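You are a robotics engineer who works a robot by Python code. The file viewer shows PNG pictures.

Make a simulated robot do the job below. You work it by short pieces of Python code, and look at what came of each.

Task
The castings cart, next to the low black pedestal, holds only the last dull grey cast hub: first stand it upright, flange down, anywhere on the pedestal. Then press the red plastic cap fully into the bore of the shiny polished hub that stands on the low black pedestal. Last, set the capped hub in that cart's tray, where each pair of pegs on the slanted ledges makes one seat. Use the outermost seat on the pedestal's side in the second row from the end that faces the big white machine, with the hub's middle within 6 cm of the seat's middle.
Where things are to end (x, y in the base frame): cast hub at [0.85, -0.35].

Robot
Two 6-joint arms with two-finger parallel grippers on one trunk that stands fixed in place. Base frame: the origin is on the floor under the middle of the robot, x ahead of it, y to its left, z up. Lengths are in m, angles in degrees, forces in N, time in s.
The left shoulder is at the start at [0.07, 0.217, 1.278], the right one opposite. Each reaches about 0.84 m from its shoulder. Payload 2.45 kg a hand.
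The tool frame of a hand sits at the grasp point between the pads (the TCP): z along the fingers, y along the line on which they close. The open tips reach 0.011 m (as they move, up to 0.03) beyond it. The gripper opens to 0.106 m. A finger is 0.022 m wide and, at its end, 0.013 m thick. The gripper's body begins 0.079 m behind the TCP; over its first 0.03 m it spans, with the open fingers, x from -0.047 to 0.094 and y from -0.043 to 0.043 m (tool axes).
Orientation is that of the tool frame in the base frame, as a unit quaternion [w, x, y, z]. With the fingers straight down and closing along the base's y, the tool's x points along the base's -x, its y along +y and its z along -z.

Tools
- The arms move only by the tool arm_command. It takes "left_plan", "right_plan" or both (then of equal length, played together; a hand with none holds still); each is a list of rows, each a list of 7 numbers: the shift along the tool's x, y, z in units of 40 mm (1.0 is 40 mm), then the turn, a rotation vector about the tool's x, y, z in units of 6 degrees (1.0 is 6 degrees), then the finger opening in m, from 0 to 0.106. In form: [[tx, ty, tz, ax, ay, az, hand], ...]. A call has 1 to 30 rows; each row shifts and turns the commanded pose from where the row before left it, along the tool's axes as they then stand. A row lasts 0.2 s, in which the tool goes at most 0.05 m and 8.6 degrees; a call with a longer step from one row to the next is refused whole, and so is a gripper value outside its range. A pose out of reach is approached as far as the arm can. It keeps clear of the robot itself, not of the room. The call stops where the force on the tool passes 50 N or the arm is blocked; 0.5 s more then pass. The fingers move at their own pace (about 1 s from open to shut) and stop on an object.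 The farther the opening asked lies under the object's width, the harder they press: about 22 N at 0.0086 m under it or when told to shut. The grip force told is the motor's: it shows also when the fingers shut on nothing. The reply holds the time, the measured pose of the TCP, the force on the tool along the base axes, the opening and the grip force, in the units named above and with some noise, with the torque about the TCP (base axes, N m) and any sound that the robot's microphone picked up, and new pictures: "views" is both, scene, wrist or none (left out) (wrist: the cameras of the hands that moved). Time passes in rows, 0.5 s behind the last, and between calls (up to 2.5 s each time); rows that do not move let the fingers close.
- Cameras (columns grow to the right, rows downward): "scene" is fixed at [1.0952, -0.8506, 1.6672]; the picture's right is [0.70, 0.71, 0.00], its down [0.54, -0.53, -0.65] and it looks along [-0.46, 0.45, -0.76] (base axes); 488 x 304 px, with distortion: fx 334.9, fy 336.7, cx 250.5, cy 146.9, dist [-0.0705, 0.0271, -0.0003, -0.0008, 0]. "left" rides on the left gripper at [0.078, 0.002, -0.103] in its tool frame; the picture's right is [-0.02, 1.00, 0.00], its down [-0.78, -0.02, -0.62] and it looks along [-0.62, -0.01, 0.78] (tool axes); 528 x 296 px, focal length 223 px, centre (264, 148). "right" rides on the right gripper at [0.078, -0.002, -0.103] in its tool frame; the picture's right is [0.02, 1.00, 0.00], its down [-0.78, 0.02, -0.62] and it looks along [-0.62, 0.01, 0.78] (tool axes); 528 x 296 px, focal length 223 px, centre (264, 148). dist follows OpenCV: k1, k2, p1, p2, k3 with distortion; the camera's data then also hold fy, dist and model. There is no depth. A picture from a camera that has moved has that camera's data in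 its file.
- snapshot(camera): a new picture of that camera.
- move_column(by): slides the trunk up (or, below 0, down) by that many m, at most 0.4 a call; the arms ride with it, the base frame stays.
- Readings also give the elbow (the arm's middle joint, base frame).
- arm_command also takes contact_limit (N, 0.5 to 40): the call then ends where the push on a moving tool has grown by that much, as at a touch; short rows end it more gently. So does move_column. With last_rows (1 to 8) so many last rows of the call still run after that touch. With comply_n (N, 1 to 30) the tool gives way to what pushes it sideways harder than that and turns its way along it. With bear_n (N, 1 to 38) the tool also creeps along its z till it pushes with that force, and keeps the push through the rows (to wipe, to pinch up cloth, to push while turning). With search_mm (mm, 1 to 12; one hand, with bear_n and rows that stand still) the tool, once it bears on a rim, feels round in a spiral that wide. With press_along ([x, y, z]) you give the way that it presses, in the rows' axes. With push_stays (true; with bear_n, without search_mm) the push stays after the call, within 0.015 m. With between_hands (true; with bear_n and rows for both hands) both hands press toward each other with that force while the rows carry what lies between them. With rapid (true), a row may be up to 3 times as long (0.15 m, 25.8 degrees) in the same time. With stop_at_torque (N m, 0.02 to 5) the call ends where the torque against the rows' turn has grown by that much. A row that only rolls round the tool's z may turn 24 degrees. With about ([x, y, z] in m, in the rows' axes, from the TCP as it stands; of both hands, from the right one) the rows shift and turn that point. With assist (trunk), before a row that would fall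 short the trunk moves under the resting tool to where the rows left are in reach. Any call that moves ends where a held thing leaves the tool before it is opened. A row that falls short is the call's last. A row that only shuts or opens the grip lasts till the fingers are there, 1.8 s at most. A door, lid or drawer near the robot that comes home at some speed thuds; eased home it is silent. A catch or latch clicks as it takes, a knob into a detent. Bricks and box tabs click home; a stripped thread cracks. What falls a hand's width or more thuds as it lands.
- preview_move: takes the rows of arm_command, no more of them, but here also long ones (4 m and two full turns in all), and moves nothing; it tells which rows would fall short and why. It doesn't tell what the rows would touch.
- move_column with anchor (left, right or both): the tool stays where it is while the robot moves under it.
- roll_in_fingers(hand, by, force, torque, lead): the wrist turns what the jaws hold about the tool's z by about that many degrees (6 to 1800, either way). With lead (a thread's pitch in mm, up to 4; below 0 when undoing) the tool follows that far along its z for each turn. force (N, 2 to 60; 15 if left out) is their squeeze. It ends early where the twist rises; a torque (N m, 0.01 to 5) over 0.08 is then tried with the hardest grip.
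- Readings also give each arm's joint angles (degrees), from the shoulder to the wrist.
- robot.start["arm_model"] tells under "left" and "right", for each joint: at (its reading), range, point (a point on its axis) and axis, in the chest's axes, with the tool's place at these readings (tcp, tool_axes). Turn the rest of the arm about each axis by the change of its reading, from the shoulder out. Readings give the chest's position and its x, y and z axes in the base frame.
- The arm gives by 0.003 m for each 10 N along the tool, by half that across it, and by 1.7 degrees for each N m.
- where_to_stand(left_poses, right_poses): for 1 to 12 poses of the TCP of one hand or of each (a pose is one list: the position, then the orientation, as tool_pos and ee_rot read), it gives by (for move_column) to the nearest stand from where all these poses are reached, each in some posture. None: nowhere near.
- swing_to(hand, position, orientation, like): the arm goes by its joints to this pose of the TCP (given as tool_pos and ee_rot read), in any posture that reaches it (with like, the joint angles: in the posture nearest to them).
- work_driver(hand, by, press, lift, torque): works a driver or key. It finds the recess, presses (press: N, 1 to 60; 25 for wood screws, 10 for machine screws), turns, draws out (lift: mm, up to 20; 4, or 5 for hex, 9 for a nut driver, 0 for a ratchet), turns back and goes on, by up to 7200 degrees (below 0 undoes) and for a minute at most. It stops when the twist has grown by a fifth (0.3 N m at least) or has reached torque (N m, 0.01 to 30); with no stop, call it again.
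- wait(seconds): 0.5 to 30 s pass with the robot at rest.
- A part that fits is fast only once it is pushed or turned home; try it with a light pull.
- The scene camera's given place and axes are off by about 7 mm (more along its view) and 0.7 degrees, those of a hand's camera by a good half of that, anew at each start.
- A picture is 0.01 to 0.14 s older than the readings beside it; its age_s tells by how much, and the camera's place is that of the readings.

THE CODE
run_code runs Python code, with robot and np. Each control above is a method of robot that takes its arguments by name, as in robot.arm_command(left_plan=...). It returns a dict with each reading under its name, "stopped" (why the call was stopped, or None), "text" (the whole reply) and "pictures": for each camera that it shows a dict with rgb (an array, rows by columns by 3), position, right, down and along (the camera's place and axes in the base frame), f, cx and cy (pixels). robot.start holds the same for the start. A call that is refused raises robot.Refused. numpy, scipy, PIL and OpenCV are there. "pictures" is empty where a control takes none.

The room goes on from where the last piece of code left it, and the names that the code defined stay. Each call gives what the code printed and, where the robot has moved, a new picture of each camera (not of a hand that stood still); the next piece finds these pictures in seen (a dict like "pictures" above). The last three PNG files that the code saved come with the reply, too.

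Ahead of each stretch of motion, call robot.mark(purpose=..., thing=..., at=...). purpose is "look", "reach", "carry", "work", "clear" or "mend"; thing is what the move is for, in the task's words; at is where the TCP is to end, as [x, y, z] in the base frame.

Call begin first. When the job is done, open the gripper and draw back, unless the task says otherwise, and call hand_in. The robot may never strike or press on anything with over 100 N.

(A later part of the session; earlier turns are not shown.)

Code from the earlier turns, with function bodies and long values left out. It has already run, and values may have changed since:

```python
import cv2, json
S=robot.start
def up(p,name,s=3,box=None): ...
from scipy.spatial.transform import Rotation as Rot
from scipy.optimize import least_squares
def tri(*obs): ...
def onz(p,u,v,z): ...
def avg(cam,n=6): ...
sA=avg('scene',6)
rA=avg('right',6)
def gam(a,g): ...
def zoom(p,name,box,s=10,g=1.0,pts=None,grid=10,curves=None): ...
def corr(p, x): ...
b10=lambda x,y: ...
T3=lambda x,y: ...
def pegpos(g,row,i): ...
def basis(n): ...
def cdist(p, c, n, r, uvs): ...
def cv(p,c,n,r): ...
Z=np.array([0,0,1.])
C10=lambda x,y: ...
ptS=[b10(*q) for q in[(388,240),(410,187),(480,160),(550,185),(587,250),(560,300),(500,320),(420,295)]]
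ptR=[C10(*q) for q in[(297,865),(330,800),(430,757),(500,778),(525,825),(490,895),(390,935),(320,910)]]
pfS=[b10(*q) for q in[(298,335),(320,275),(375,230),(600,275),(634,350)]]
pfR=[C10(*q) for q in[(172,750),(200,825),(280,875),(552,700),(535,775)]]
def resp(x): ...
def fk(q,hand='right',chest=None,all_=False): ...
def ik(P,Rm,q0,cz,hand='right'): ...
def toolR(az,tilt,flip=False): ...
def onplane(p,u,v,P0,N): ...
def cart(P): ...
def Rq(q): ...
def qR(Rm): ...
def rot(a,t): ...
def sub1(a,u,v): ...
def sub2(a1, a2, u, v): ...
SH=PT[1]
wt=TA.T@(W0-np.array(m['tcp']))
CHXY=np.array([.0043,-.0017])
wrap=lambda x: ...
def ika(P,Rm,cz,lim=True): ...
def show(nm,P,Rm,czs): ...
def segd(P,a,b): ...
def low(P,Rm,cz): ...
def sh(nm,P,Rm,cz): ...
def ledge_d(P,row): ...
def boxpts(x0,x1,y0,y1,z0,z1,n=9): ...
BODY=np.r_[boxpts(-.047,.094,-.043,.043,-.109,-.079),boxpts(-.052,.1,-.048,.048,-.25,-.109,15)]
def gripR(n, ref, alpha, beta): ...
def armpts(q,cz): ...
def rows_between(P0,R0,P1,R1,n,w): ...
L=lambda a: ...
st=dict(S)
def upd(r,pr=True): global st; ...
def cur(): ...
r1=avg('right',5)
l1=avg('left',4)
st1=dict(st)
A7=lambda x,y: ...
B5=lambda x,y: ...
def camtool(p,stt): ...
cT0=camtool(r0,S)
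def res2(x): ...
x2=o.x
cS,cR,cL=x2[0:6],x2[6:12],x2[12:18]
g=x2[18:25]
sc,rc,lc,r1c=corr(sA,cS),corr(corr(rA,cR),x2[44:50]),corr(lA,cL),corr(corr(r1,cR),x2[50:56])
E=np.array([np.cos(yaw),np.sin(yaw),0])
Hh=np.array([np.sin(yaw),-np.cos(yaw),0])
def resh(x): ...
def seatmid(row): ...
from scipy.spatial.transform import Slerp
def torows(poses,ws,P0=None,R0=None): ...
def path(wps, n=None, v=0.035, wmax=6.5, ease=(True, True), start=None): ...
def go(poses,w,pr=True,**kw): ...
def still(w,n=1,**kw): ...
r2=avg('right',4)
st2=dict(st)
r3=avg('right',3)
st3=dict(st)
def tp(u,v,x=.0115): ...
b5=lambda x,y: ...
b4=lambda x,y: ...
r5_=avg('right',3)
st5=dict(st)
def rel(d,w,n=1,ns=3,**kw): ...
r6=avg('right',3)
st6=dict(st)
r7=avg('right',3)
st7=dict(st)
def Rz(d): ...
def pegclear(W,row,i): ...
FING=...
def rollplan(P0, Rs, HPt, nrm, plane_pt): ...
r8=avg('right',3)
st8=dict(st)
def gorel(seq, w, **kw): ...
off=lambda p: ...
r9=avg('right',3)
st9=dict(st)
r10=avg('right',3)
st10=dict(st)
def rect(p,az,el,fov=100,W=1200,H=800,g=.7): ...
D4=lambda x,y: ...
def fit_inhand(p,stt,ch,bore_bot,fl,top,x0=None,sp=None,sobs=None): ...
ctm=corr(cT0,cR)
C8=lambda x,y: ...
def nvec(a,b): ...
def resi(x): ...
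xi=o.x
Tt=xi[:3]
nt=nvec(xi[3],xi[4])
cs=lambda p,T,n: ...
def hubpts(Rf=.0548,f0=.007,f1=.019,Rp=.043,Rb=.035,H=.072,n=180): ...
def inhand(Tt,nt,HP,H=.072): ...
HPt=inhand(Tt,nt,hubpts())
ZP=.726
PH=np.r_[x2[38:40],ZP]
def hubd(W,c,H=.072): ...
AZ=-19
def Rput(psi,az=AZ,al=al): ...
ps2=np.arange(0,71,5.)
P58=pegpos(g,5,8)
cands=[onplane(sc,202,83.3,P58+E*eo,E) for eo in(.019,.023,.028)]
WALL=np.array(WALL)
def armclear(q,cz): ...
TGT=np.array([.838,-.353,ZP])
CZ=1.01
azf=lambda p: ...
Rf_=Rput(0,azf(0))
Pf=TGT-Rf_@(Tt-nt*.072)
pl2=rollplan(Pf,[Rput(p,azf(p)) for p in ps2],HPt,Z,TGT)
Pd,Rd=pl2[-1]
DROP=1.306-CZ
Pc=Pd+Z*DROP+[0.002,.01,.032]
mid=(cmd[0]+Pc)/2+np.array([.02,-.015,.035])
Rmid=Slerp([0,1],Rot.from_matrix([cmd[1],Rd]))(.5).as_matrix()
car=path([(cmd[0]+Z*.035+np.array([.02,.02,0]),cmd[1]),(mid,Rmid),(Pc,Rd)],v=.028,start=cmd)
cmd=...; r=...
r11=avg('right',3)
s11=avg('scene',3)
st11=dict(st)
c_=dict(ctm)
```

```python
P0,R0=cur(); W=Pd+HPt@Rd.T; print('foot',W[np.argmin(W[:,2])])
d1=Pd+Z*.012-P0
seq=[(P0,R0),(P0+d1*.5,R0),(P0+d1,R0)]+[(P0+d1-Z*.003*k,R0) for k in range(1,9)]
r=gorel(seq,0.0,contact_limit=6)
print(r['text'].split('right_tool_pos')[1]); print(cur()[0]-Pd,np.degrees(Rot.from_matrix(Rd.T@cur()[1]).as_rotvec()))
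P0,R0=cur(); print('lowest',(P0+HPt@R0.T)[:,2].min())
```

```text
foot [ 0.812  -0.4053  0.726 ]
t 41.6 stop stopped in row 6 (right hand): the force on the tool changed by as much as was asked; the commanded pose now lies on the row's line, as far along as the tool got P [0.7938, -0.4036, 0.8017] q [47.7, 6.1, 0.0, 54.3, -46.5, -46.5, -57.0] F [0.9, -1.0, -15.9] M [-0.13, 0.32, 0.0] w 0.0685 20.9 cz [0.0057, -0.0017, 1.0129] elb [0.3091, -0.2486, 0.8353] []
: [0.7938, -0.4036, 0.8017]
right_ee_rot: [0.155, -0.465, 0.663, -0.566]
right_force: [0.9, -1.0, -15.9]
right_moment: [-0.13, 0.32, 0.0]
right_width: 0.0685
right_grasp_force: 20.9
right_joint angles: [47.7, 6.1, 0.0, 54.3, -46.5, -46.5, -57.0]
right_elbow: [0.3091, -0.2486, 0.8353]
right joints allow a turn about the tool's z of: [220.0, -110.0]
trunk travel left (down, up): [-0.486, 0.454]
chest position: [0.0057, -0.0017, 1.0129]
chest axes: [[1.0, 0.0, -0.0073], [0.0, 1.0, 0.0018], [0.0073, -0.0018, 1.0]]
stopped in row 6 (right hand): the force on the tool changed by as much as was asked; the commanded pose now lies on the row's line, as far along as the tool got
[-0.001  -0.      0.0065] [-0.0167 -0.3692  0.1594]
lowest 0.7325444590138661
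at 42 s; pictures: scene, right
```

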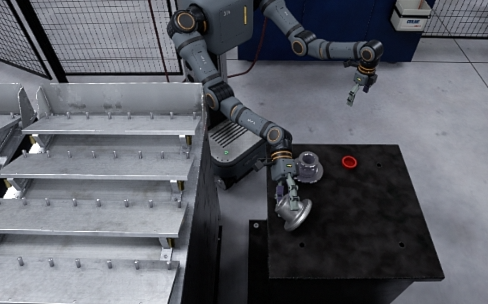

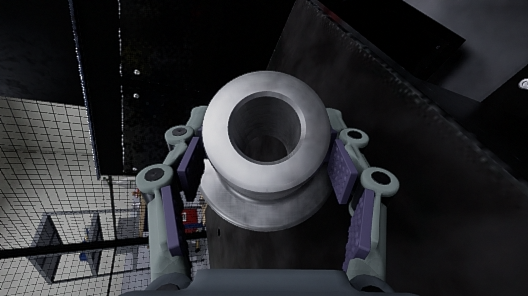

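```python
ZP=.7315
back=pl2[::-1]; pb=ps2[::-1]
dn=lambda p:np.interp(p,[0,30,50,70],[-.003,-.002,-.0012,0])
seqB=[(P+Z*dn(p),Rm) for p,(P,Rm) in zip(pb,back)]
print(robot.preview_move(right_plan=torows(seqB[1:],[0]*14,*seqB[0]))['text'])
r=gorel(seqB[:8],0.0)
P0,R0=cur(); print('lowest',(P0+HPt@R0.T)[:,2].min(),P0-back[7][0])
if r['stopped'] is None and -19<r['right_force'][2]<0:
    r=gorel(seqB[7:]+[seqB[-1]]*2,0.0)
    P0,R0=cur(); print('lowest',(P0+HPt@R0.T)[:,2].min(),P0-back[-1][0],R0@nt)
r12=avg('right',3); s12=avg('scene',3); st12=dict(st)
c_=dict(ctm); c_['rgb']=r12['rgb']
zoom(c_,'b.png',(170,50,370,250),4,1.1,curves=cs(ctm,Tt,nt),grid=0)
up(gam(s12['rgb'],.75),'c.png',7,(250,110,400,250))
```

```text
every row is in reach
t 43.7 stop None P [0.8265, -0.3842, 0.8] q [59.9, 7.5, 0.0, 40.6, -23.8, -48.1, -112.4] F [0.1, -0.1, -19.8] M [-0.09, 0.34, -0.05] w 0.0685 20.2 cz [0.0094, -0.0022, 1.0123] elb [0.3397, -0.2558, 0.8903] []
lowest 0.731784396644305 [-0.0016 -0.0021  0.0058]
at 44 s; pictures: scene, right, b.png, c.png
```

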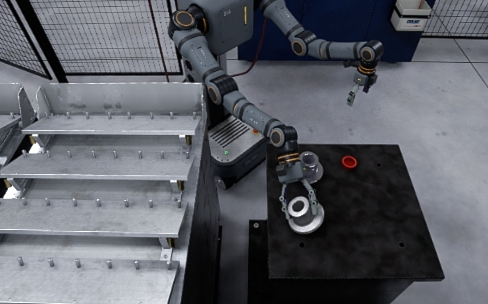

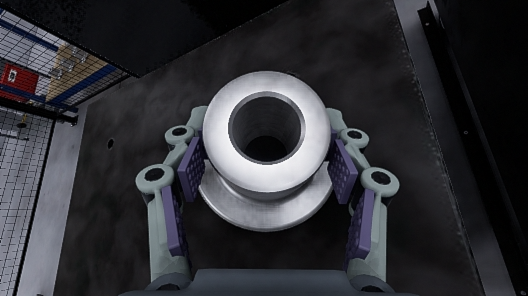

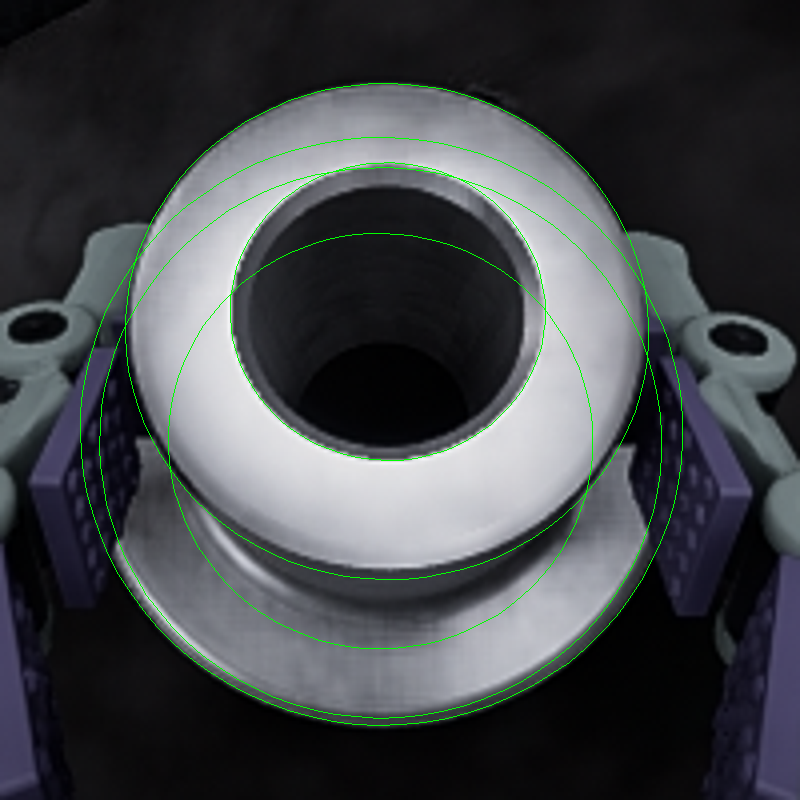

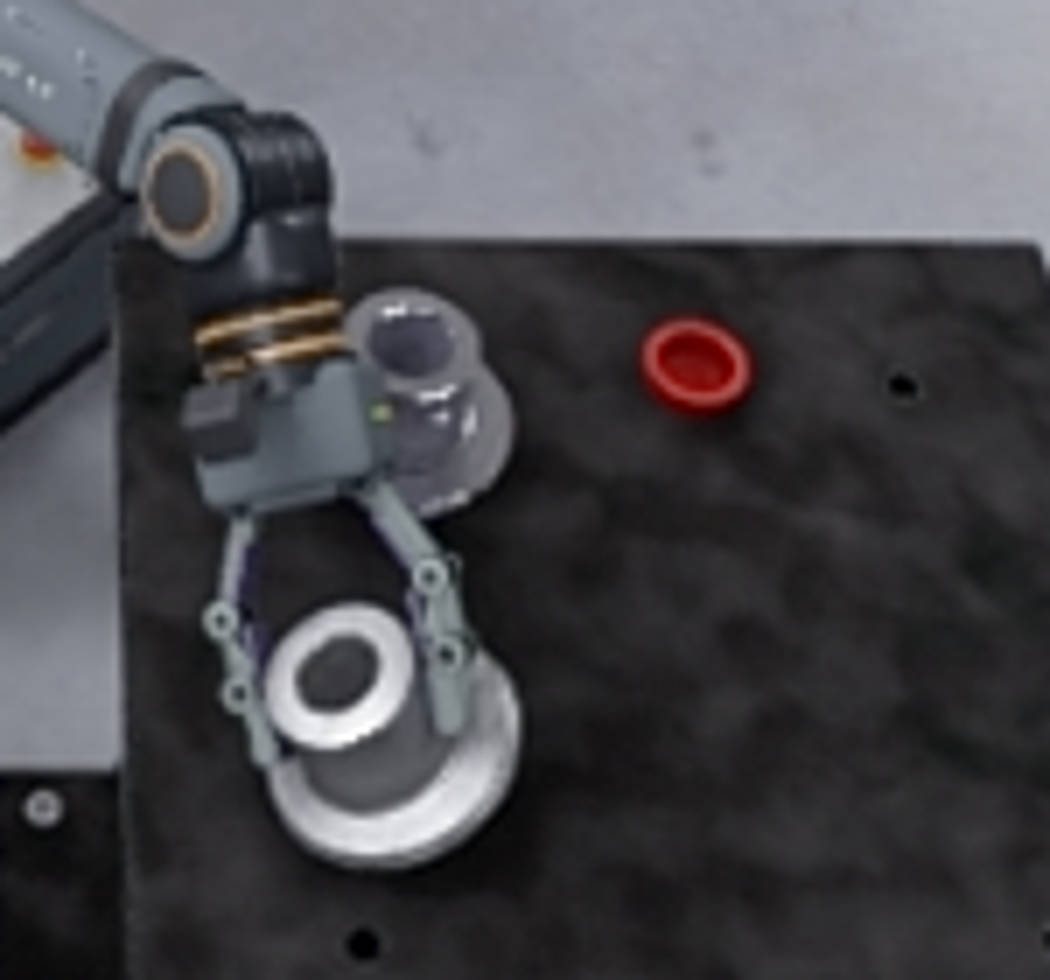

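```python
ex=[0,-.002,-.003,-.0035,-.004,-.004,-.004,-.004]
seqC=[(P+Z*e,Rm) for (P,Rm),e in zip(seqB[7:],ex)]
r=gorel(seqC+[seqC[-1]]*2,0.0)
P0,R0=cur(); print('lowest',(P0+HPt@R0.T)[:,2].min(),P0-back[-1][0],R0@nt, 'hub base',P0+R0@(Tt-nt*.072))
r12=avg('right',3); s12=avg('scene',3); st12=dict(st)
c_=dict(ctm); c_['rgb']=r12['rgb']
zoom(c_,'b.png',(170,50,370,250),4,1.1,curves=cs(ctm,Tt,nt),grid=0)
up(gam(s12['rgb'],.75),'c.png',7,(250,110,400,250))
```

```text
t 45.5 stop None P [0.832, -0.3517, 0.7851] q [61.1, 7.6, 0.0, 38.2, -11.1, -47.8, -161.0] F [2.5, 0.2, -7.9] M [-0.1, 0.17, -0.11] w 0.0685 21.0 cz [0.0059, -0.0012, 1.0124] elb [0.3419, -0.2556, 0.8988] []
lowest 0.7301379395938441 [-0.0006 -0.0004  0.0044] [-0.0074  0.0025  1.    ] hub base [ 0.838  -0.3531  0.7305]
at 46 s; pictures: scene, right, b.png, c.png
```

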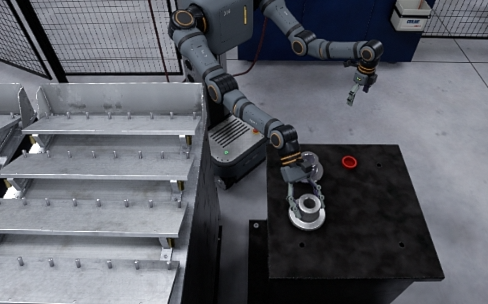

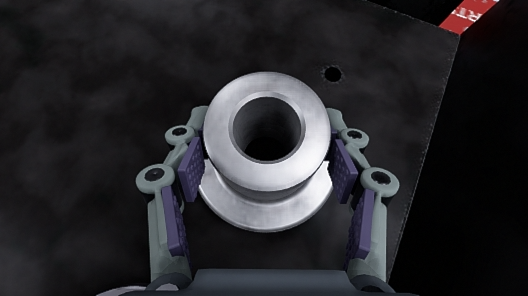

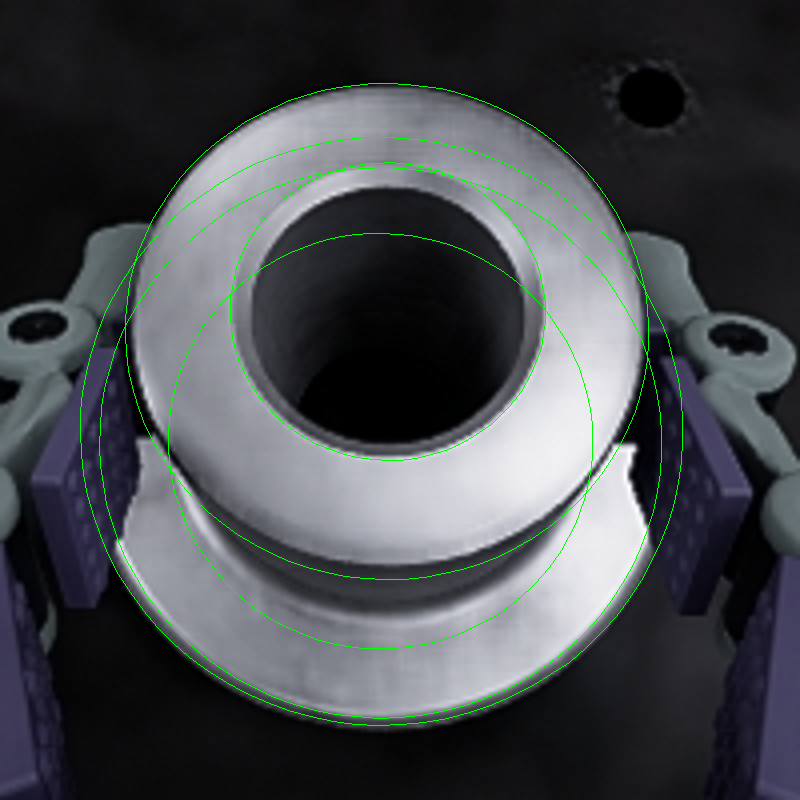

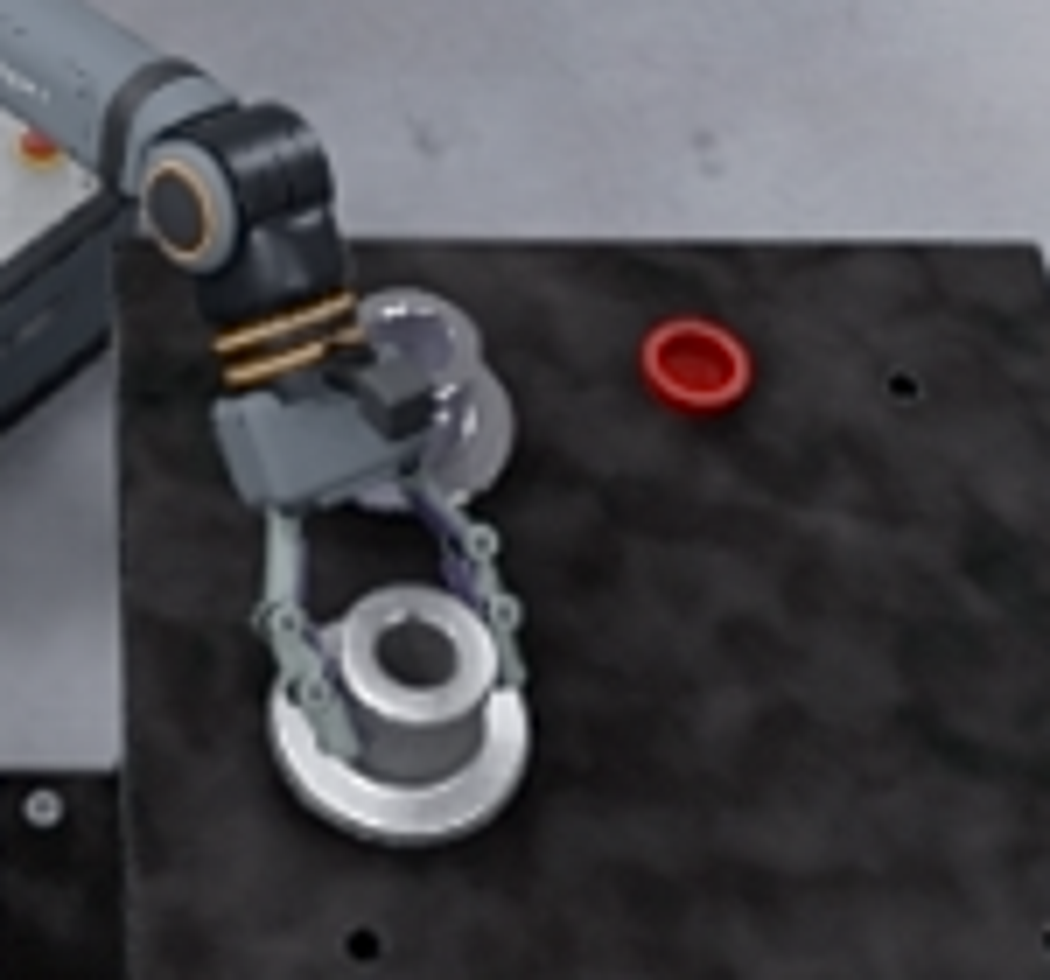

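```python
ZP=.7305; CASTP=np.array([.838,-.353,ZP])
P0,R0=cur()
Pv=np.array([.772,-.225,.865]); Rv=toolR(-18,50,True)
robot.mark(purpose='clear',thing='cast hub',at=L(P0+Z*.05+[-.025,.005,0]))
r=still(.106)
P0,R0=cur()
ps=path([(P0+Z*.05+[-.025,.005,0],R0),(Pv+[.015,-.06,-.003],Rv),(Pv,Rv)],v=.03)
for P,Rm in ps: print(P,np.round(low(P,Rm,1.012)).astype(int),round(armclear(low(P,Rm,1.012),1.012),3),round(hubd(P+BODY@Rm.T,np.r_[PH[:2],ZP]),3),round(hubd(P+(FING+np.sign(FING[:,1:2])*[0,.018,0]-[0,0,.014])@Rm.T,CASTP),3))
r=go(ps,.106)
r13=avg('right',6); s13=avg('scene',3); st13=dict(st); r13c=corr(r13,cR)
zoom(r13c,'a.png',(190,150,350,280),8,.9)
up(gam(r13['rgb'],.7),'b.png',3)
```

```text
t 47.1 stop None P [0.8309, -0.3507, 0.7863] q [61.1, 7.6, 0.0, 38.1, -11.0, -47.5, -161.1] F [-0.5, 0.2, -0.6] M [-0.01, 0.02, 0.01] w 0.1061 0.0 cz [0.0039, -0.0006, 1.0127] elb [0.3419, -0.2556, 0.8988] []
[ 0.8243 -0.3504  0.8004] [  60    8    0   42  -10  -50 -162] 0.074 0.023 0.016
[ 0.8131 -0.3483  0.8235] [  57    8    0   50   -9  -56 -163] 0.071 0.037 0.02
[ 0.8027 -0.3423  0.8415] [  56    8    0   56   -8  -62 -164] 0.072 0.051 0.036
[ 0.7946 -0.3173  0.8547] [  56    5    0   60  -10  -67 -164] 0.085 0.065 0.045
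[ 0.7873 -0.2862  0.8619] [  56    2    0   63  -12  -71 -164] 0.104 0.074 0.055
[ 0.7801 -0.259   0.864 ] [  54   -1    0   66  -16  -73 -163] 0.122 0.076 0.066
[ 0.7746 -0.2365  0.8649] [  53   -4    0   68  -18  -74 -163] 0.139 0.078 0.078
[ 0.772 -0.225  0.865] [  53   -6    0   69  -20  -74 -162] 0.147 0.079 0.085
t 49.2 stop None P [0.7716, -0.2249, 0.8627] q [52.8, -5.8, 0.0, 69.7, -20.4, -75.3, -162.5] F [0.8, -0.8, 0.3] M [0.01, 0.04, 0.02] w 0.1061 0.0 cz [0.0039, -0.0003, 1.0126] elb [0.3224, -0.1854, 0.8588] []
at 49 s; pictures: scene, right, a.png, b.png
```

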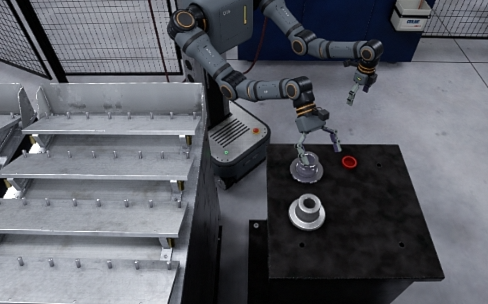

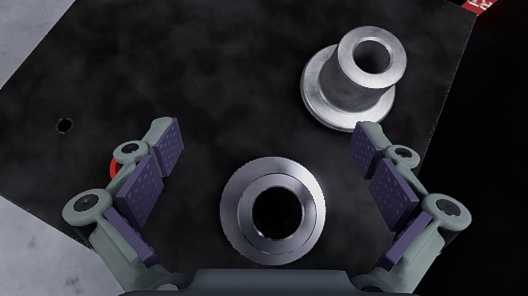

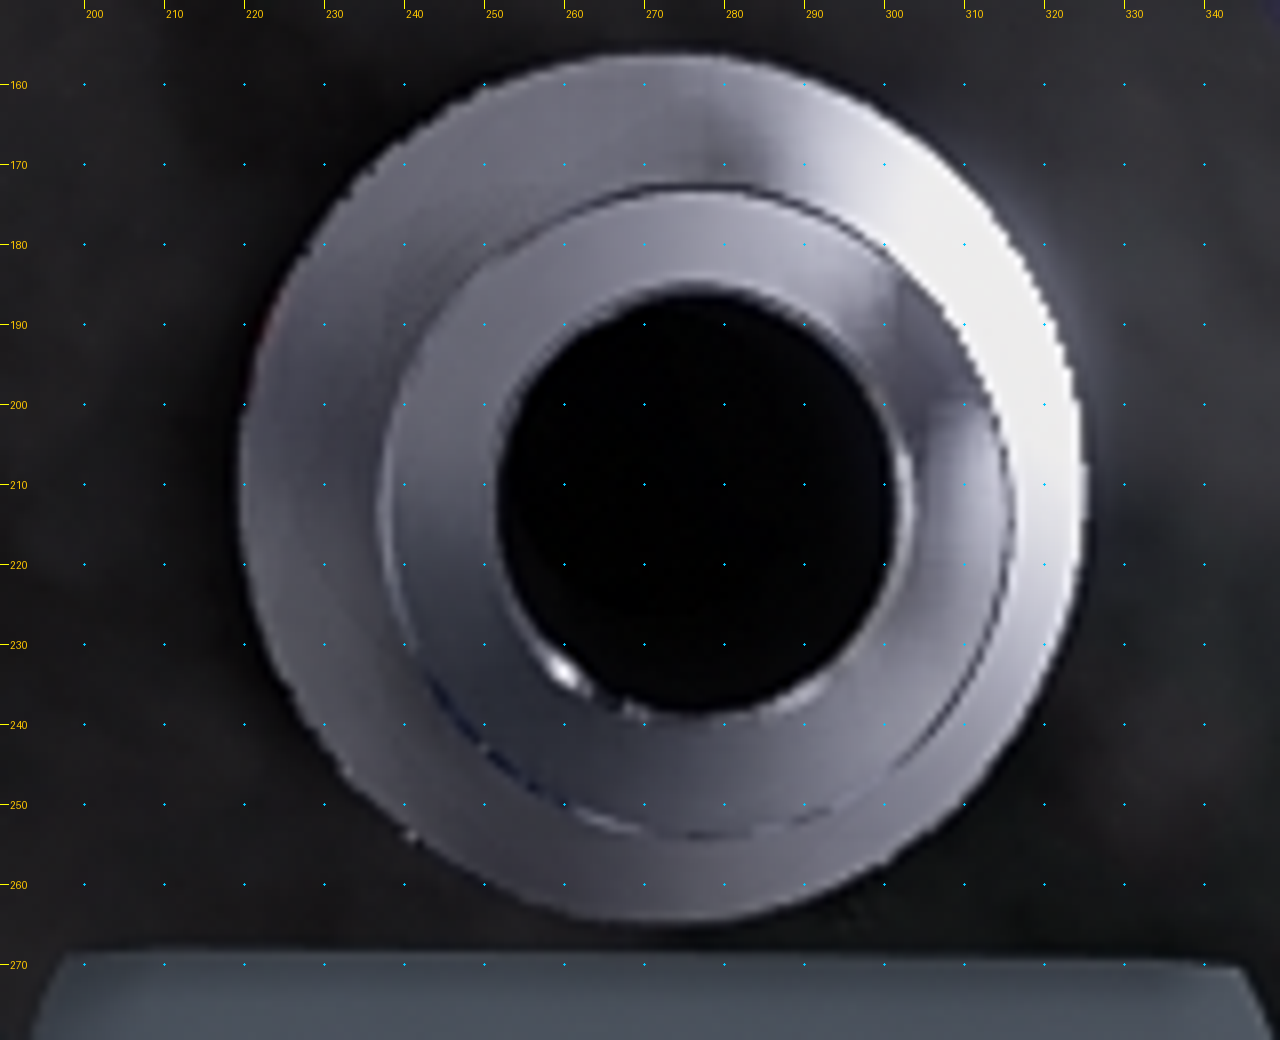

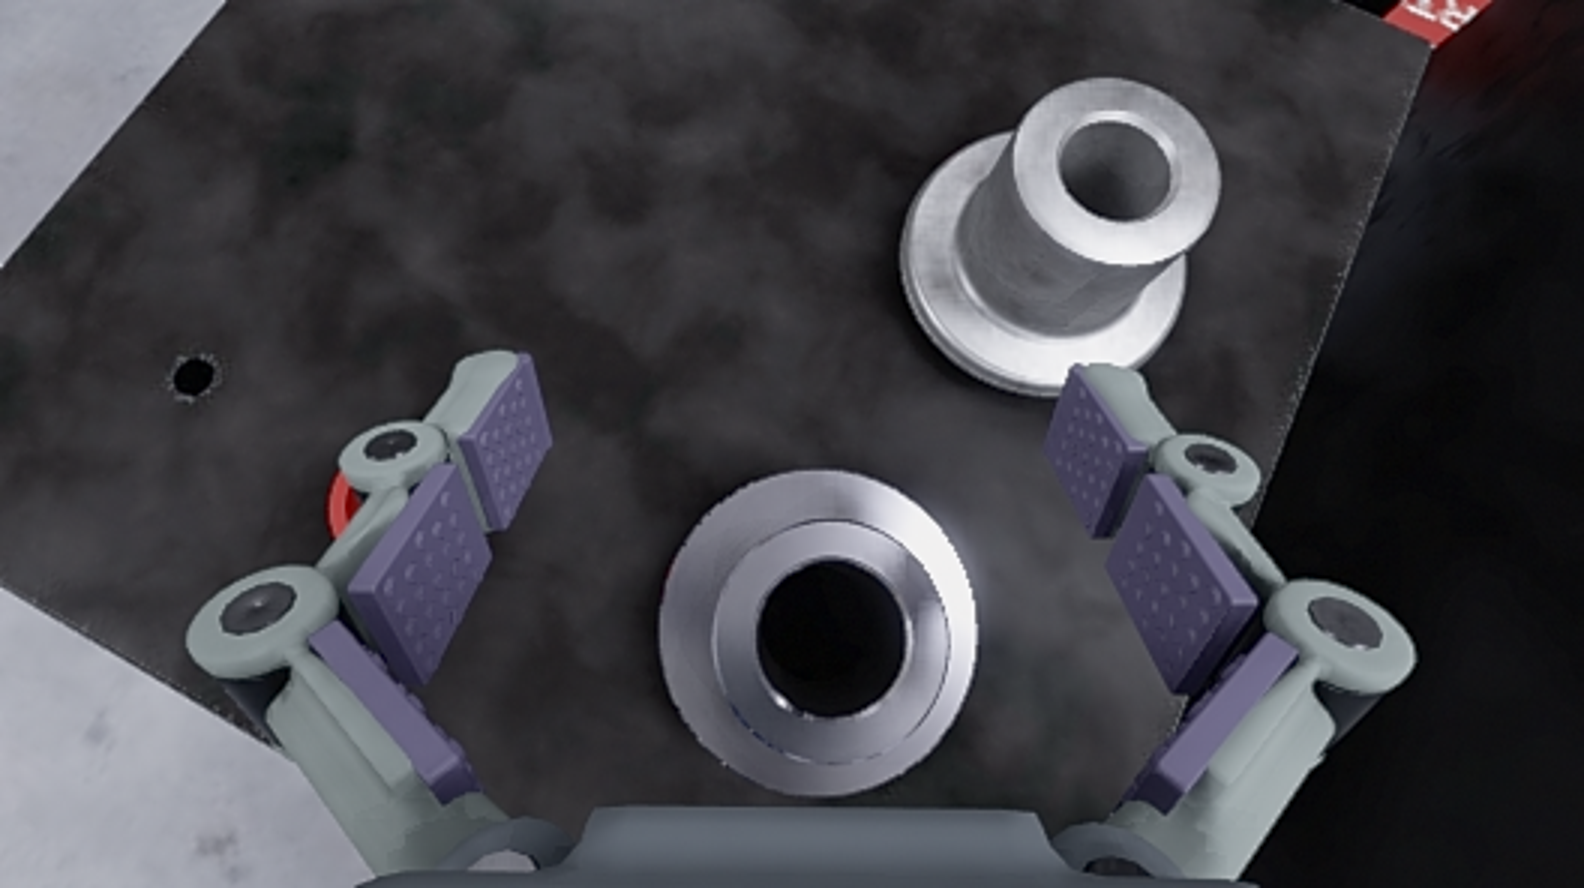

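```python
G8=lambda x,y:(190+x/8,150+y/8)
bo13=[G8(*q) for q in[(499,505),(555,355),(697,293),(840,355),(896,505),(840,652),(697,711),(556,652)]]
to13=[G8(*q) for q in[(379,510),(480,268),(697,186),(900,264),(1014,510),(940,725),(697,836),(490,755)]]
fl13=[G8(*q) for q in[(238,490),(370,172),(660,52),(960,178),(1088,490),(960,800),(660,925),(350,778)]]
ctop=[T3(*q) for q in[(1013,165),(1045,98),(1113,78),(1190,108),(1221,180),(1190,243),(1120,265),(1045,235)]]
def resp2(x):
    cx,cy,zt,rb,rt,zf,rf=x; c=np.array([cx,cy,0])
    return np.r_[cdist(r13c,c+Z*(zt-.0012),Z,rb,bo13)*2,cdist(r13c,c+Z*(zt-.0005),Z,rt,to13)*2,cdist(r13c,c+Z*zf,Z,rf,fl13)*2,
      cdist(sc,c+Z*zt,Z,rt,ptS),cdist(rc,c+Z*zt,Z,rt,ptR),cdist(sc,c+Z*zf,Z,rf,pfS),cdist(rc,c+Z*zf,Z,rf,pfR)]
o=least_squares(resp2,[.728,-.224,.80,.02,.032,.748,.055],x_scale=.01); xp=o.x; print(xp,o.fun.round(1))
o2=least_squares(lambda x:cdist(r13c,[x[0],x[1],ZP+.071],Z,x[2],ctop),[.838,-.353,.033],x_scale=.01); print('cast top',o2.x)
for z in(.742,.746,.75): print(z,onz(sc,*b10(895,267),z),onz(lc,*T3(340,400),z),onz(corr(l1,cL),1078/9,45+722/9,z))
```

```text
[ 0.7278 -0.2222  0.797   0.0205  0.0321  0.7423  0.0556] [-0.5  0.   0.5  0.5 -0.6  0.  -0.2  0.4  0.8  0.6 -0.8 -0.5  0.3  0.3 -0.7 -0.1  0.5 -0.7 -1.1 -0.4  0.5  0.   0.2 -0.1  0.5  0.2  0.4  0.1  0.   0.1  0.3
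  0.6  0.8 -0.3 -0.7 -1.  -0.5  0.1  0.8  0.9  0.9  0.2 -0.   0.2  0.3  1.8  1.2  0.7 -0.5  0.1]
cast top [ 0.8346 -0.349   0.0324]
0.742 [ 0.8133 -0.0906  0.742 ] [ 0.8262 -0.1094  0.742 ] [ 0.8268 -0.1103  0.742 ]
0.746 [ 0.8145 -0.0939  0.746 ] [ 0.8235 -0.106   0.746 ] [ 0.8243 -0.1071  0.746 ]
0.75 [ 0.8157 -0.0971  0.75  ] [ 0.8208 -0.1026  0.75  ] [ 0.8218 -0.104   0.75  ]
at 49 s; pictures: none, as the robot has not moved
```

```python
PB=np.array([xp[0],xp[1],xp[2]])
Rc=toolR(-10,48,True); CAPc=np.array([.8165,-.099,.748])
tipc=np.array([-.011,0,.0265])
Pcap=CAPc-Z*.008-Rc@tipc
sh('cap',Pcap,Rc,1.012)
Ppc=Pcap+Z*.04+[-.006,.001,0]
ps=path([(Pv+[.012,.06,-.012],Slerp([0,1],Rot.from_matrix([Rv,Rc]))(.5).as_matrix()),(Ppc,Rc)],v=.03)
for P,Rm in ps: print(P,np.round(low(P,Rm,1.012)).astype(int),round(hubd(P+BODY@Rm.T,np.r_[PH[:2],ZP]),3),round(hubd(P+(FING+np.sign(FING[:,1:2])*[0,.015,0])@Rm.T,np.r_[PH[:2],ZP]),3))
print('at grip',round(hubd(Pcap+BODY@Rc.T,np.r_[PH[:2],ZP]),3),round(hubd(Pcap+(FING+np.sign(FING[:,1:2])*[0,.005,0])@Rc.T,np.r_[PH[:2],ZP]),3))
robot.mark(purpose='reach',thing='red plastic cap',at=L(Pcap))
r=go(ps,.08)
r14=avg('right',6); s14=avg('scene',3); st14=dict(st); r14c=corr(r14,cR)
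zoom(r14c,'a.png',(190,100,350,230),8,.8)
up(gam(r14['rgb'],.7),'b.png',3)
```

```text
cap 1.012 d 0.603 ([58, -15, 0, 40, -28, -55, -154], np.float64(0.196))
[ 0.7741 -0.2126  0.8622] [  54   -7    0   67  -21  -74 -162] 0.077 0.042
[ 0.7788 -0.1902  0.859 ] [  54   -9    0   65  -22  -73 -162] 0.074 0.036
[ 0.7839 -0.1655  0.8531] [  55  -11    0   62  -23  -71 -161] 0.071 0.031
[ 0.7887 -0.1423  0.8437] [  56  -13    0   58  -24  -69 -160] 0.068 0.029
[ 0.7933 -0.1203  0.8289] [  57  -15    0   54  -25  -66 -159] 0.067 0.025
[ 0.7967 -0.1037  0.8141] [  58  -16    0   50  -26  -63 -157] 0.07 0.03
[ 0.7984 -0.0959  0.8059] [  58  -16    0   47  -27  -62 -157] 0.073 0.034
at grip 0.058 0.031
t 51.8 stop None P [0.8023, -0.0965, 0.8015] q [58.4, -15.9, 0.0, 47.0, -26.4, -61.5, -156.7] F [0.1, 0.3, 0.2] M [0.01, 0.04, 0.0] w 0.0797 0.0 cz [0.0042, 0.0009, 1.0121] elb [0.3298, -0.1347, 0.887] []
at 52 s; pictures: scene, right, a.png, b.png
```

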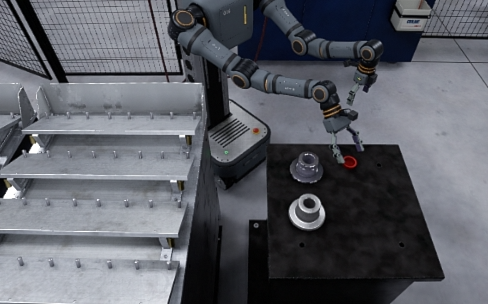

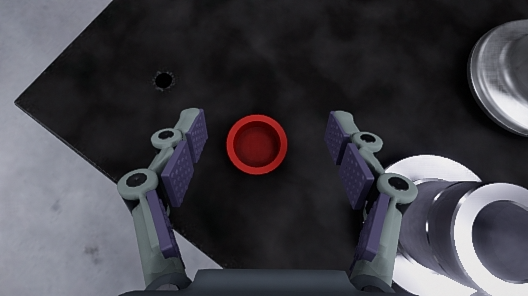

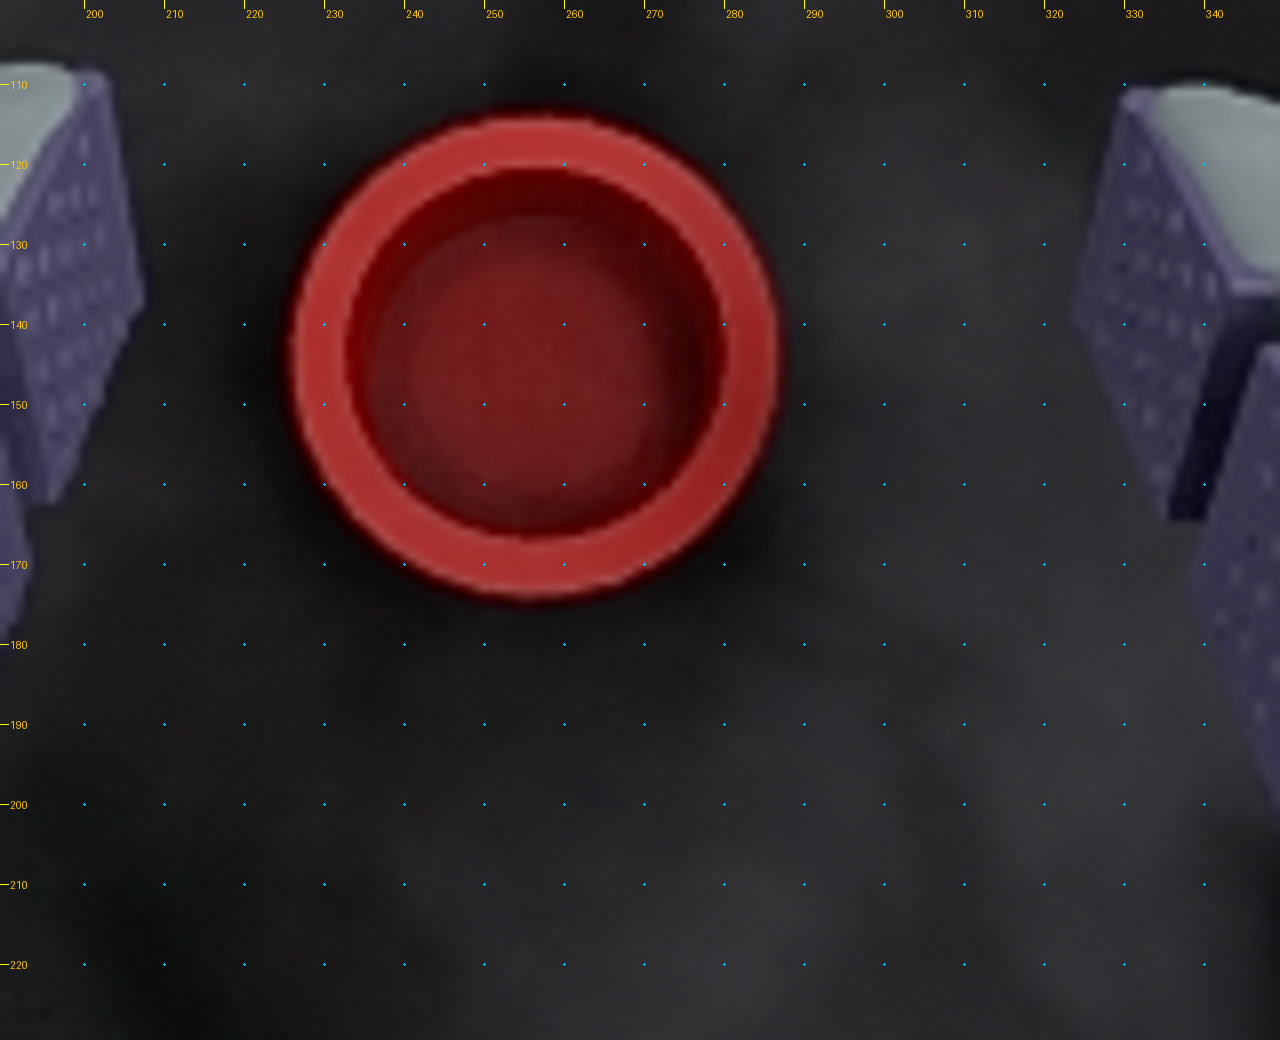

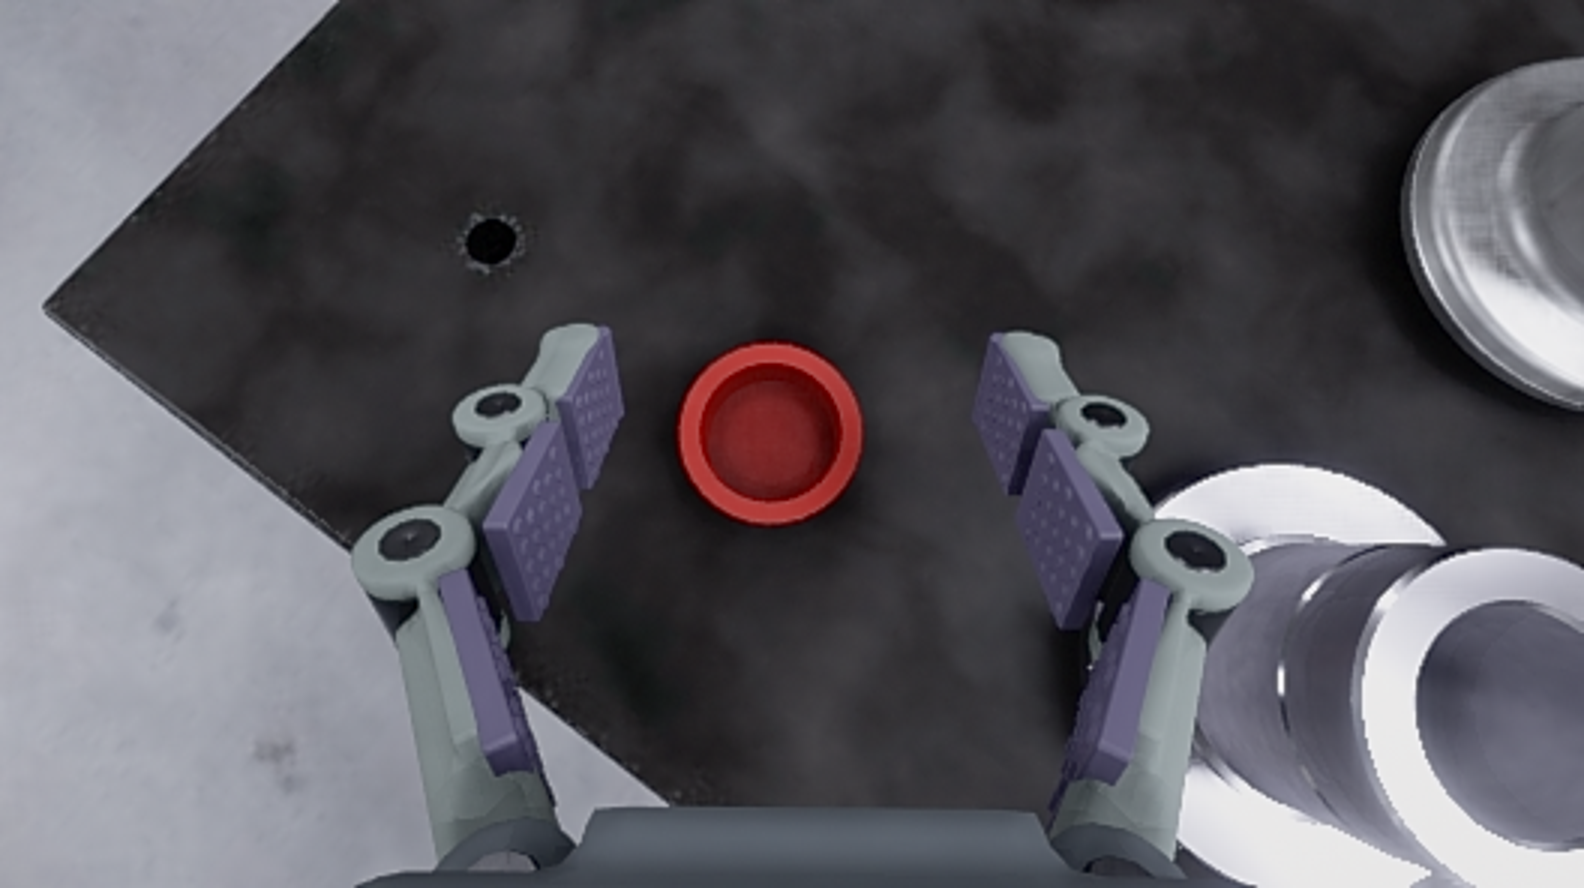

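```python
def toolpose(p):
    Rc_=np.c_[p['right'],p['down'],p['along']]; Rt_=Rc_@np.c_[cT0['right'],cT0['down'],cT0['along']].T
    Rt_=Rot.from_matrix(Rt_).as_matrix(); return np.array(p['position'])-Rt_@np.array([.0793,-.0016,-.1034]),Rt_
print('now',toolpose(r14)[0],cur()[0],np.degrees(Rot.from_matrix(Rc.T@toolpose(r14)[1]).as_rotvec()),'r13',toolpose(r13)[0],st13['right_tool_pos'])
print('hole',tri((r13c,*T3(194,377)),(r14c,*T3(491,241))),tri((r13c,*T3(194,377)),(r14c,*T3(491,241)),(sc,*b10(1190,301))))
print('cornerB',tri((r14c,*T3(44,310)),(sc,397.8,144.6)))
r12c=corr(r12,cR); print('hole1',tri((r12c,170+651/4,50+97/4),(sc,*T3(906,735))), 'D',tri((r13c,*T3(1433,45)),(r12c,461.5,35),(sc,*T3(807,833))))
H8=lambda x,y:(190+x/8,100+y/8)
co14=[H8(*q) for q in[(291,355),(362,183),(535,114),(708,186),(779,358),(708,528),(535,598),(362,527)]]
ci14=[H8(*q) for q in[(346,355),(401,221),(535,168),(671,223),(726,356),(670,487),(535,537),(401,486)]]
co13=[T3(*q) for q in[(328,508),(333,483),(334,533)]]
coS=[b10(*q) for q in[(818,260),(840,218),(885,206),(945,226),(972,272),(952,315),(905,329),(845,308)]]
def resc(x):
    c=x[:3]; return np.r_[cdist(r14c,c,Z,x[3],co14),cdist(r14c,c,Z,x[4],ci14),cdist(r13c,c,Z,x[3],co13),cdist(sc,c,Z,x[3],coS)*.7]
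o=least_squares(resc,[.816,-.099,.748,.026,.02],x_scale=.01); xc=o.x; print('cap',xc,o.fun.round(1))
bo14=[T3(*q) for q in[(1416,700),(1440,632),(1515,600),(1570,611),(1440,785),(1510,838),(1570,848)]]
to14=[T3(*q) for q in[(1361,700),(1400,597),(1500,549),(1570,560),(1385,810),(1440,878)]]
def resp3(x):
    cx,cy,zt,rb,rt,rb2=x; c=np.array([cx,cy,0])
    return np.r_[cdist(r13c,c+Z*(zt-.0012),Z,rb,bo13),cdist(r13c,c+Z*(zt-.0005),Z,rt,to13),cdist(r14c,c+Z*zt,Z,rb2,bo14),cdist(r14c,c+Z*zt,Z,rt-.0006,to14)]
o=least_squares(resp3,[.728,-.222,.80,.02,.032,.021],x_scale=.01); print('bore',o.x,o.fun.round(1)); xq=o.x
c=np.r_[xq[:2],0]
zoom(r14c,'a.png',(370,140,528,296),7,.8,curves=[cv(r14c,c+Z*xq[2],Z,xq[4]),cv(r14c,c+Z*(xq[2]-.022),Z,.0335),cv(r14c,c+Z*xp[5],Z,xp[6]),cv(r14c,c+Z*xp[5],Z,.036)],grid=0)
```

```text
now [ 0.8013 -0.0968  0.7986] [ 0.8023 -0.0965  0.8015] [-0.0042 -0.2908 -0.1138] r13 [ 0.7705 -0.2247  0.86  ] [0.7716, -0.2249, 0.8627]
hole (array([ 0.8921, -0.014 ,  0.7235]), [[-0.3, -0.4], [0.2, 0.6]]) (array([ 0.8916, -0.0143,  0.7246]), [[-0.7, -0.4], [0.0, 0.5], [-0.1, 0.1]])
cornerB (array([0.8902, 0.1226, 0.7243]), [[-0.1, -0.0], [-0.0, 0.0]])
hole1 (array([ 0.8911, -0.4389,  0.7261]), [[0.0, 0.0], [0.0, -0.0]]) D (array([ 0.8896, -0.5774,  0.7239]), [[1.7, -0.8], [-1.3, 1.7], [0.3, 0.1]])
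cap [ 0.8144 -0.092   0.7421  0.0254  0.0197] [-0.2  0.2  0.1 -0.2 -0.2  0.1  0.1 -0.  -0.   0.1 -0.1 -0.   0.1  0.2 -0.4  0.1  0.  -0.1 -0.3  0.3  0.5  0.6  0.6  0.3 -0.   0.   0.2]
bore [ 0.7277 -0.2223  0.7949  0.0207  0.0329  0.0219] [-0.4 -0.1  0.1  0.2 -0.2  0.1 -0.   0.2 -0.2 -0.3 -1.  -0.7 -0.3 -0.2 -0.8 -0.6 -0.4  0.2  0.8  2.1  0.  -1.5 -0.8 -0.6 -1.8 -0.5  0.6  2.1  3.1]
at 52 s; pictures: a.png
```

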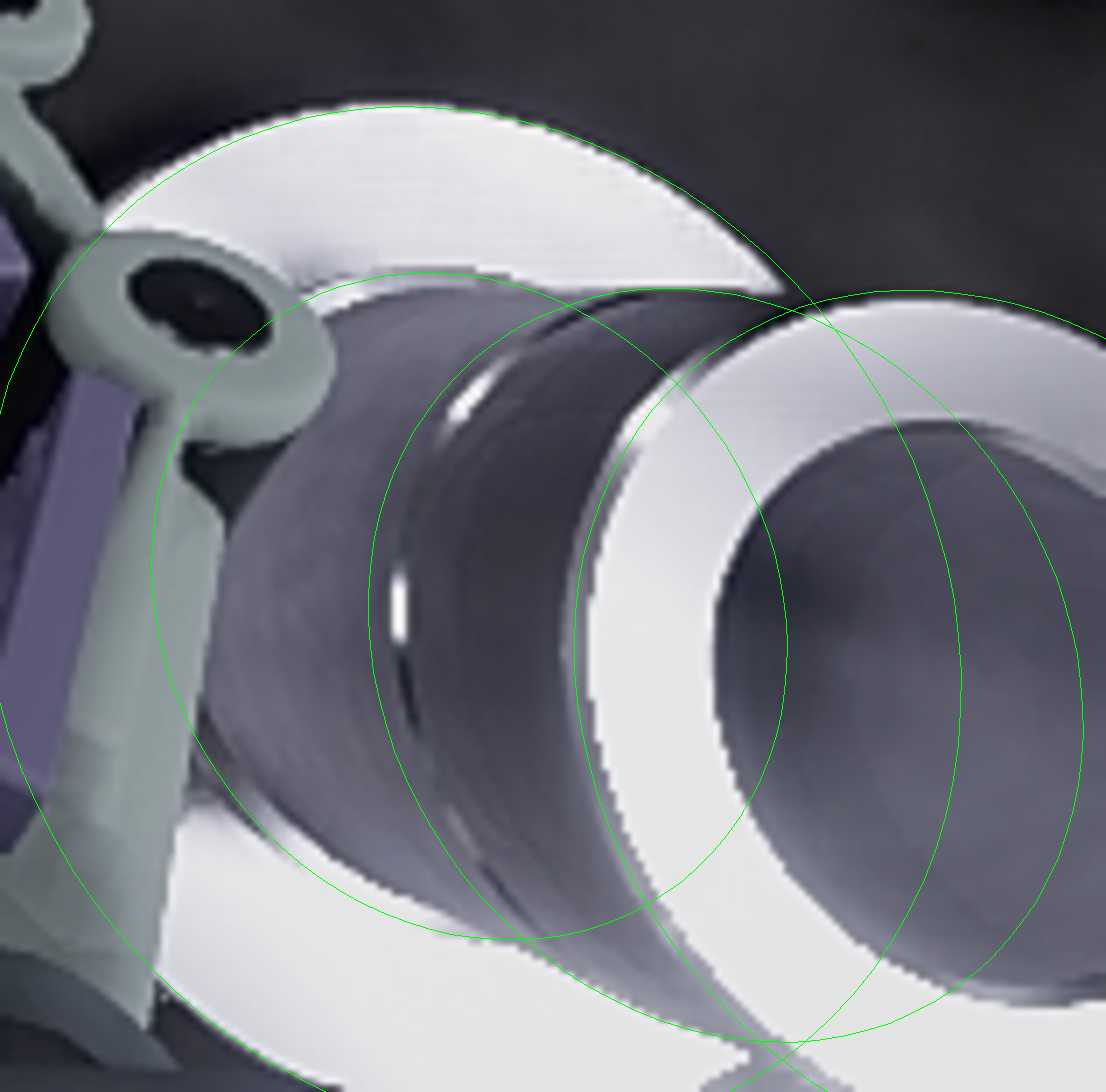

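```python
for nm,p,s_ in[('0',rA,S),('1',r1,st1),('2',r2,st2),('3',r3,st3),('5',r5_,st5),('6',r6,st6),('7',r7,st7),('8',r8,st8),('9',r9,st9),('10',r10,st10),('11',r11,st11),('12',r12,st12),('13',r13,st13),('14',r14,st14)]:
    print(nm,toolpose(p)[0]-np.array(s_['right_tool_pos']))
for i in range(3): print(toolpose(robot.snapshot(camera='right')['pictures']['right'])[0])
r=upd(robot.wait(seconds=0.5))
for i in range(3): print(toolpose(robot.snapshot(camera='right')['pictures']['right'])[0])
```

```text
0 [ 0.0002 -0.0001 -0.0004]
1 [-0.0002  0.0002  0.0003]
2 [-0.0006 -0.0004 -0.0012]
3 [-0.0007 -0.0008 -0.0006]
5 [ 0.0011 -0.0002 -0.0019]
6 [-0.0002 -0.0005 -0.0008]
7 [-0.0003 -0.0014 -0.0012]
8 [-0.0003 -0.0005 -0.0018]
9 [-0.0009  0.0024 -0.0028]
10 [0.0012 0.0006 0.0011]
11 [ 0.0001  0.0009 -0.0013]
12 [-0.0013  0.0001 -0.0003]
13 [-0.0011  0.0002 -0.0027]
14 [-0.001  -0.0003 -0.0029]
[ 0.8013 -0.0968  0.7986]
[ 0.8013 -0.0968  0.7986]
[ 0.8013 -0.0968  0.7986]
t 52.4 stop None P [0.8011, -0.0964, 0.8012] q [58.3, -15.9, 0.0, 47.1, -26.4, -61.5, -156.8] F [0.9, -0.2, -0.4] M [0.01, 0.01, 0.02] w 0.0801 0.1 cz [0.004, 0.001, 1.0121] elb [0.3298, -0.1347, 0.887] []
[ 0.8013 -0.0956  0.8009]
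[ 0.8013 -0.0956  0.8009]
[ 0.8013 -0.0956  0.8009]
at 52 s; pictures: scene
```

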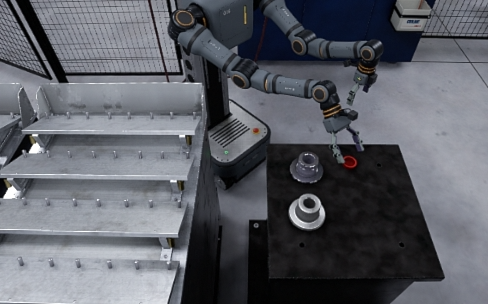

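```python
r15=avg('right',6); st15=dict(st)
def redfit(p):
    a=p['rgb'].astype(np.float32); k=4
    red=cv2.resize(a[...,0]-(a[...,1]+a[...,2])/2,None,fx=k,fy=k,interpolation=cv2.INTER_CUBIC)
    m=(red>red.max()*.45).astype(np.uint8); cs_,_=cv2.findContours(m,cv2.RETR_EXTERNAL,cv2.CHAIN_APPROX_NONE); c=max(cs_,key=cv2.contourArea)[:,0,:]
    return (c+.5)/k, cv2.fitEllipse(((c+.5)/k).astype(np.float32))
print(redfit(r14)[1],redfit(r15)[1])
def shifted(p,d): q=dict(p); q['position']=np.array(p['position'])+d; return q
dr=lambda p,s_:np.array(s_['right_tool_pos'])-toolpose(p)[0]
print(cv2.phaseCorrelate(r14['rgb'][20:130,0:180].mean(2),r15['rgb'][20:130,0:180].mean(2)),cv2.phaseCorrelate(r14['rgb'][180:296,420:528].mean(2),r15['rgb'][180:296,420:528].mean(2)))
r13c=corr(shifted(r13,dr(r13,st13)*.8),cR); r14c=corr(shifted(r14,dr(r14,st14)*.8),cR)
print('hole',tri((r13c,*T3(194,377)),(r14c,*T3(491,241))))
o=least_squares(resc,xc,x_scale=.01); xc=o.x; print('cap',xc,o.fun.round(1))
o=least_squares(resp3,xq,x_scale=.01); xq=o.x; print('bore',xq)
c=xc[:3]; s14c=corr(sA,cS)
zoom(s14c,'a.png',(335,148,365,175),30,.7,curves=[cv(s14c,c,Z,xc[3]),cv(s14c,c-Z*.003,Z,xc[3]),cv(s14c,c-Z*.016,Z,.0205)],grid=0)
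l11=avg('left',4)
zoom(l11,'b.png',(0,230,60,296),14,.6,grid=10)
```

```text
((256.7597351074219, 144.48056030273438), (60.19626998901367, 60.90807342529297), 81.08527374267578) ((256.6983337402344, 144.81365966796875), (60.00998306274414, 60.691341400146484), 81.27784729003906)
((0.2731282558654442, 0.23107428006266417), 0.9392226925340179) ((-0.7022217398654647, 0.0906548214427545), 0.9634032729167732)
hole (array([ 0.8935, -0.0133,  0.7247]), [[-0.3, -0.4], [0.2, 0.6]])
cap [ 0.8154 -0.0918  0.7434  0.0256  0.0198] [-0.2  0.2  0.1 -0.2 -0.2  0.1  0.1 -0.  -0.   0.1 -0.1 -0.   0.1  0.2 -0.4  0.1  0.1 -0.1 -0.2  0.5  0.6  0.5  0.4  0.  -0.2  0.1  0.3]
bore [ 0.7284 -0.2224  0.7969  0.0208  0.0329  0.022 ]
at 52 s; pictures: a.png, b.png
```

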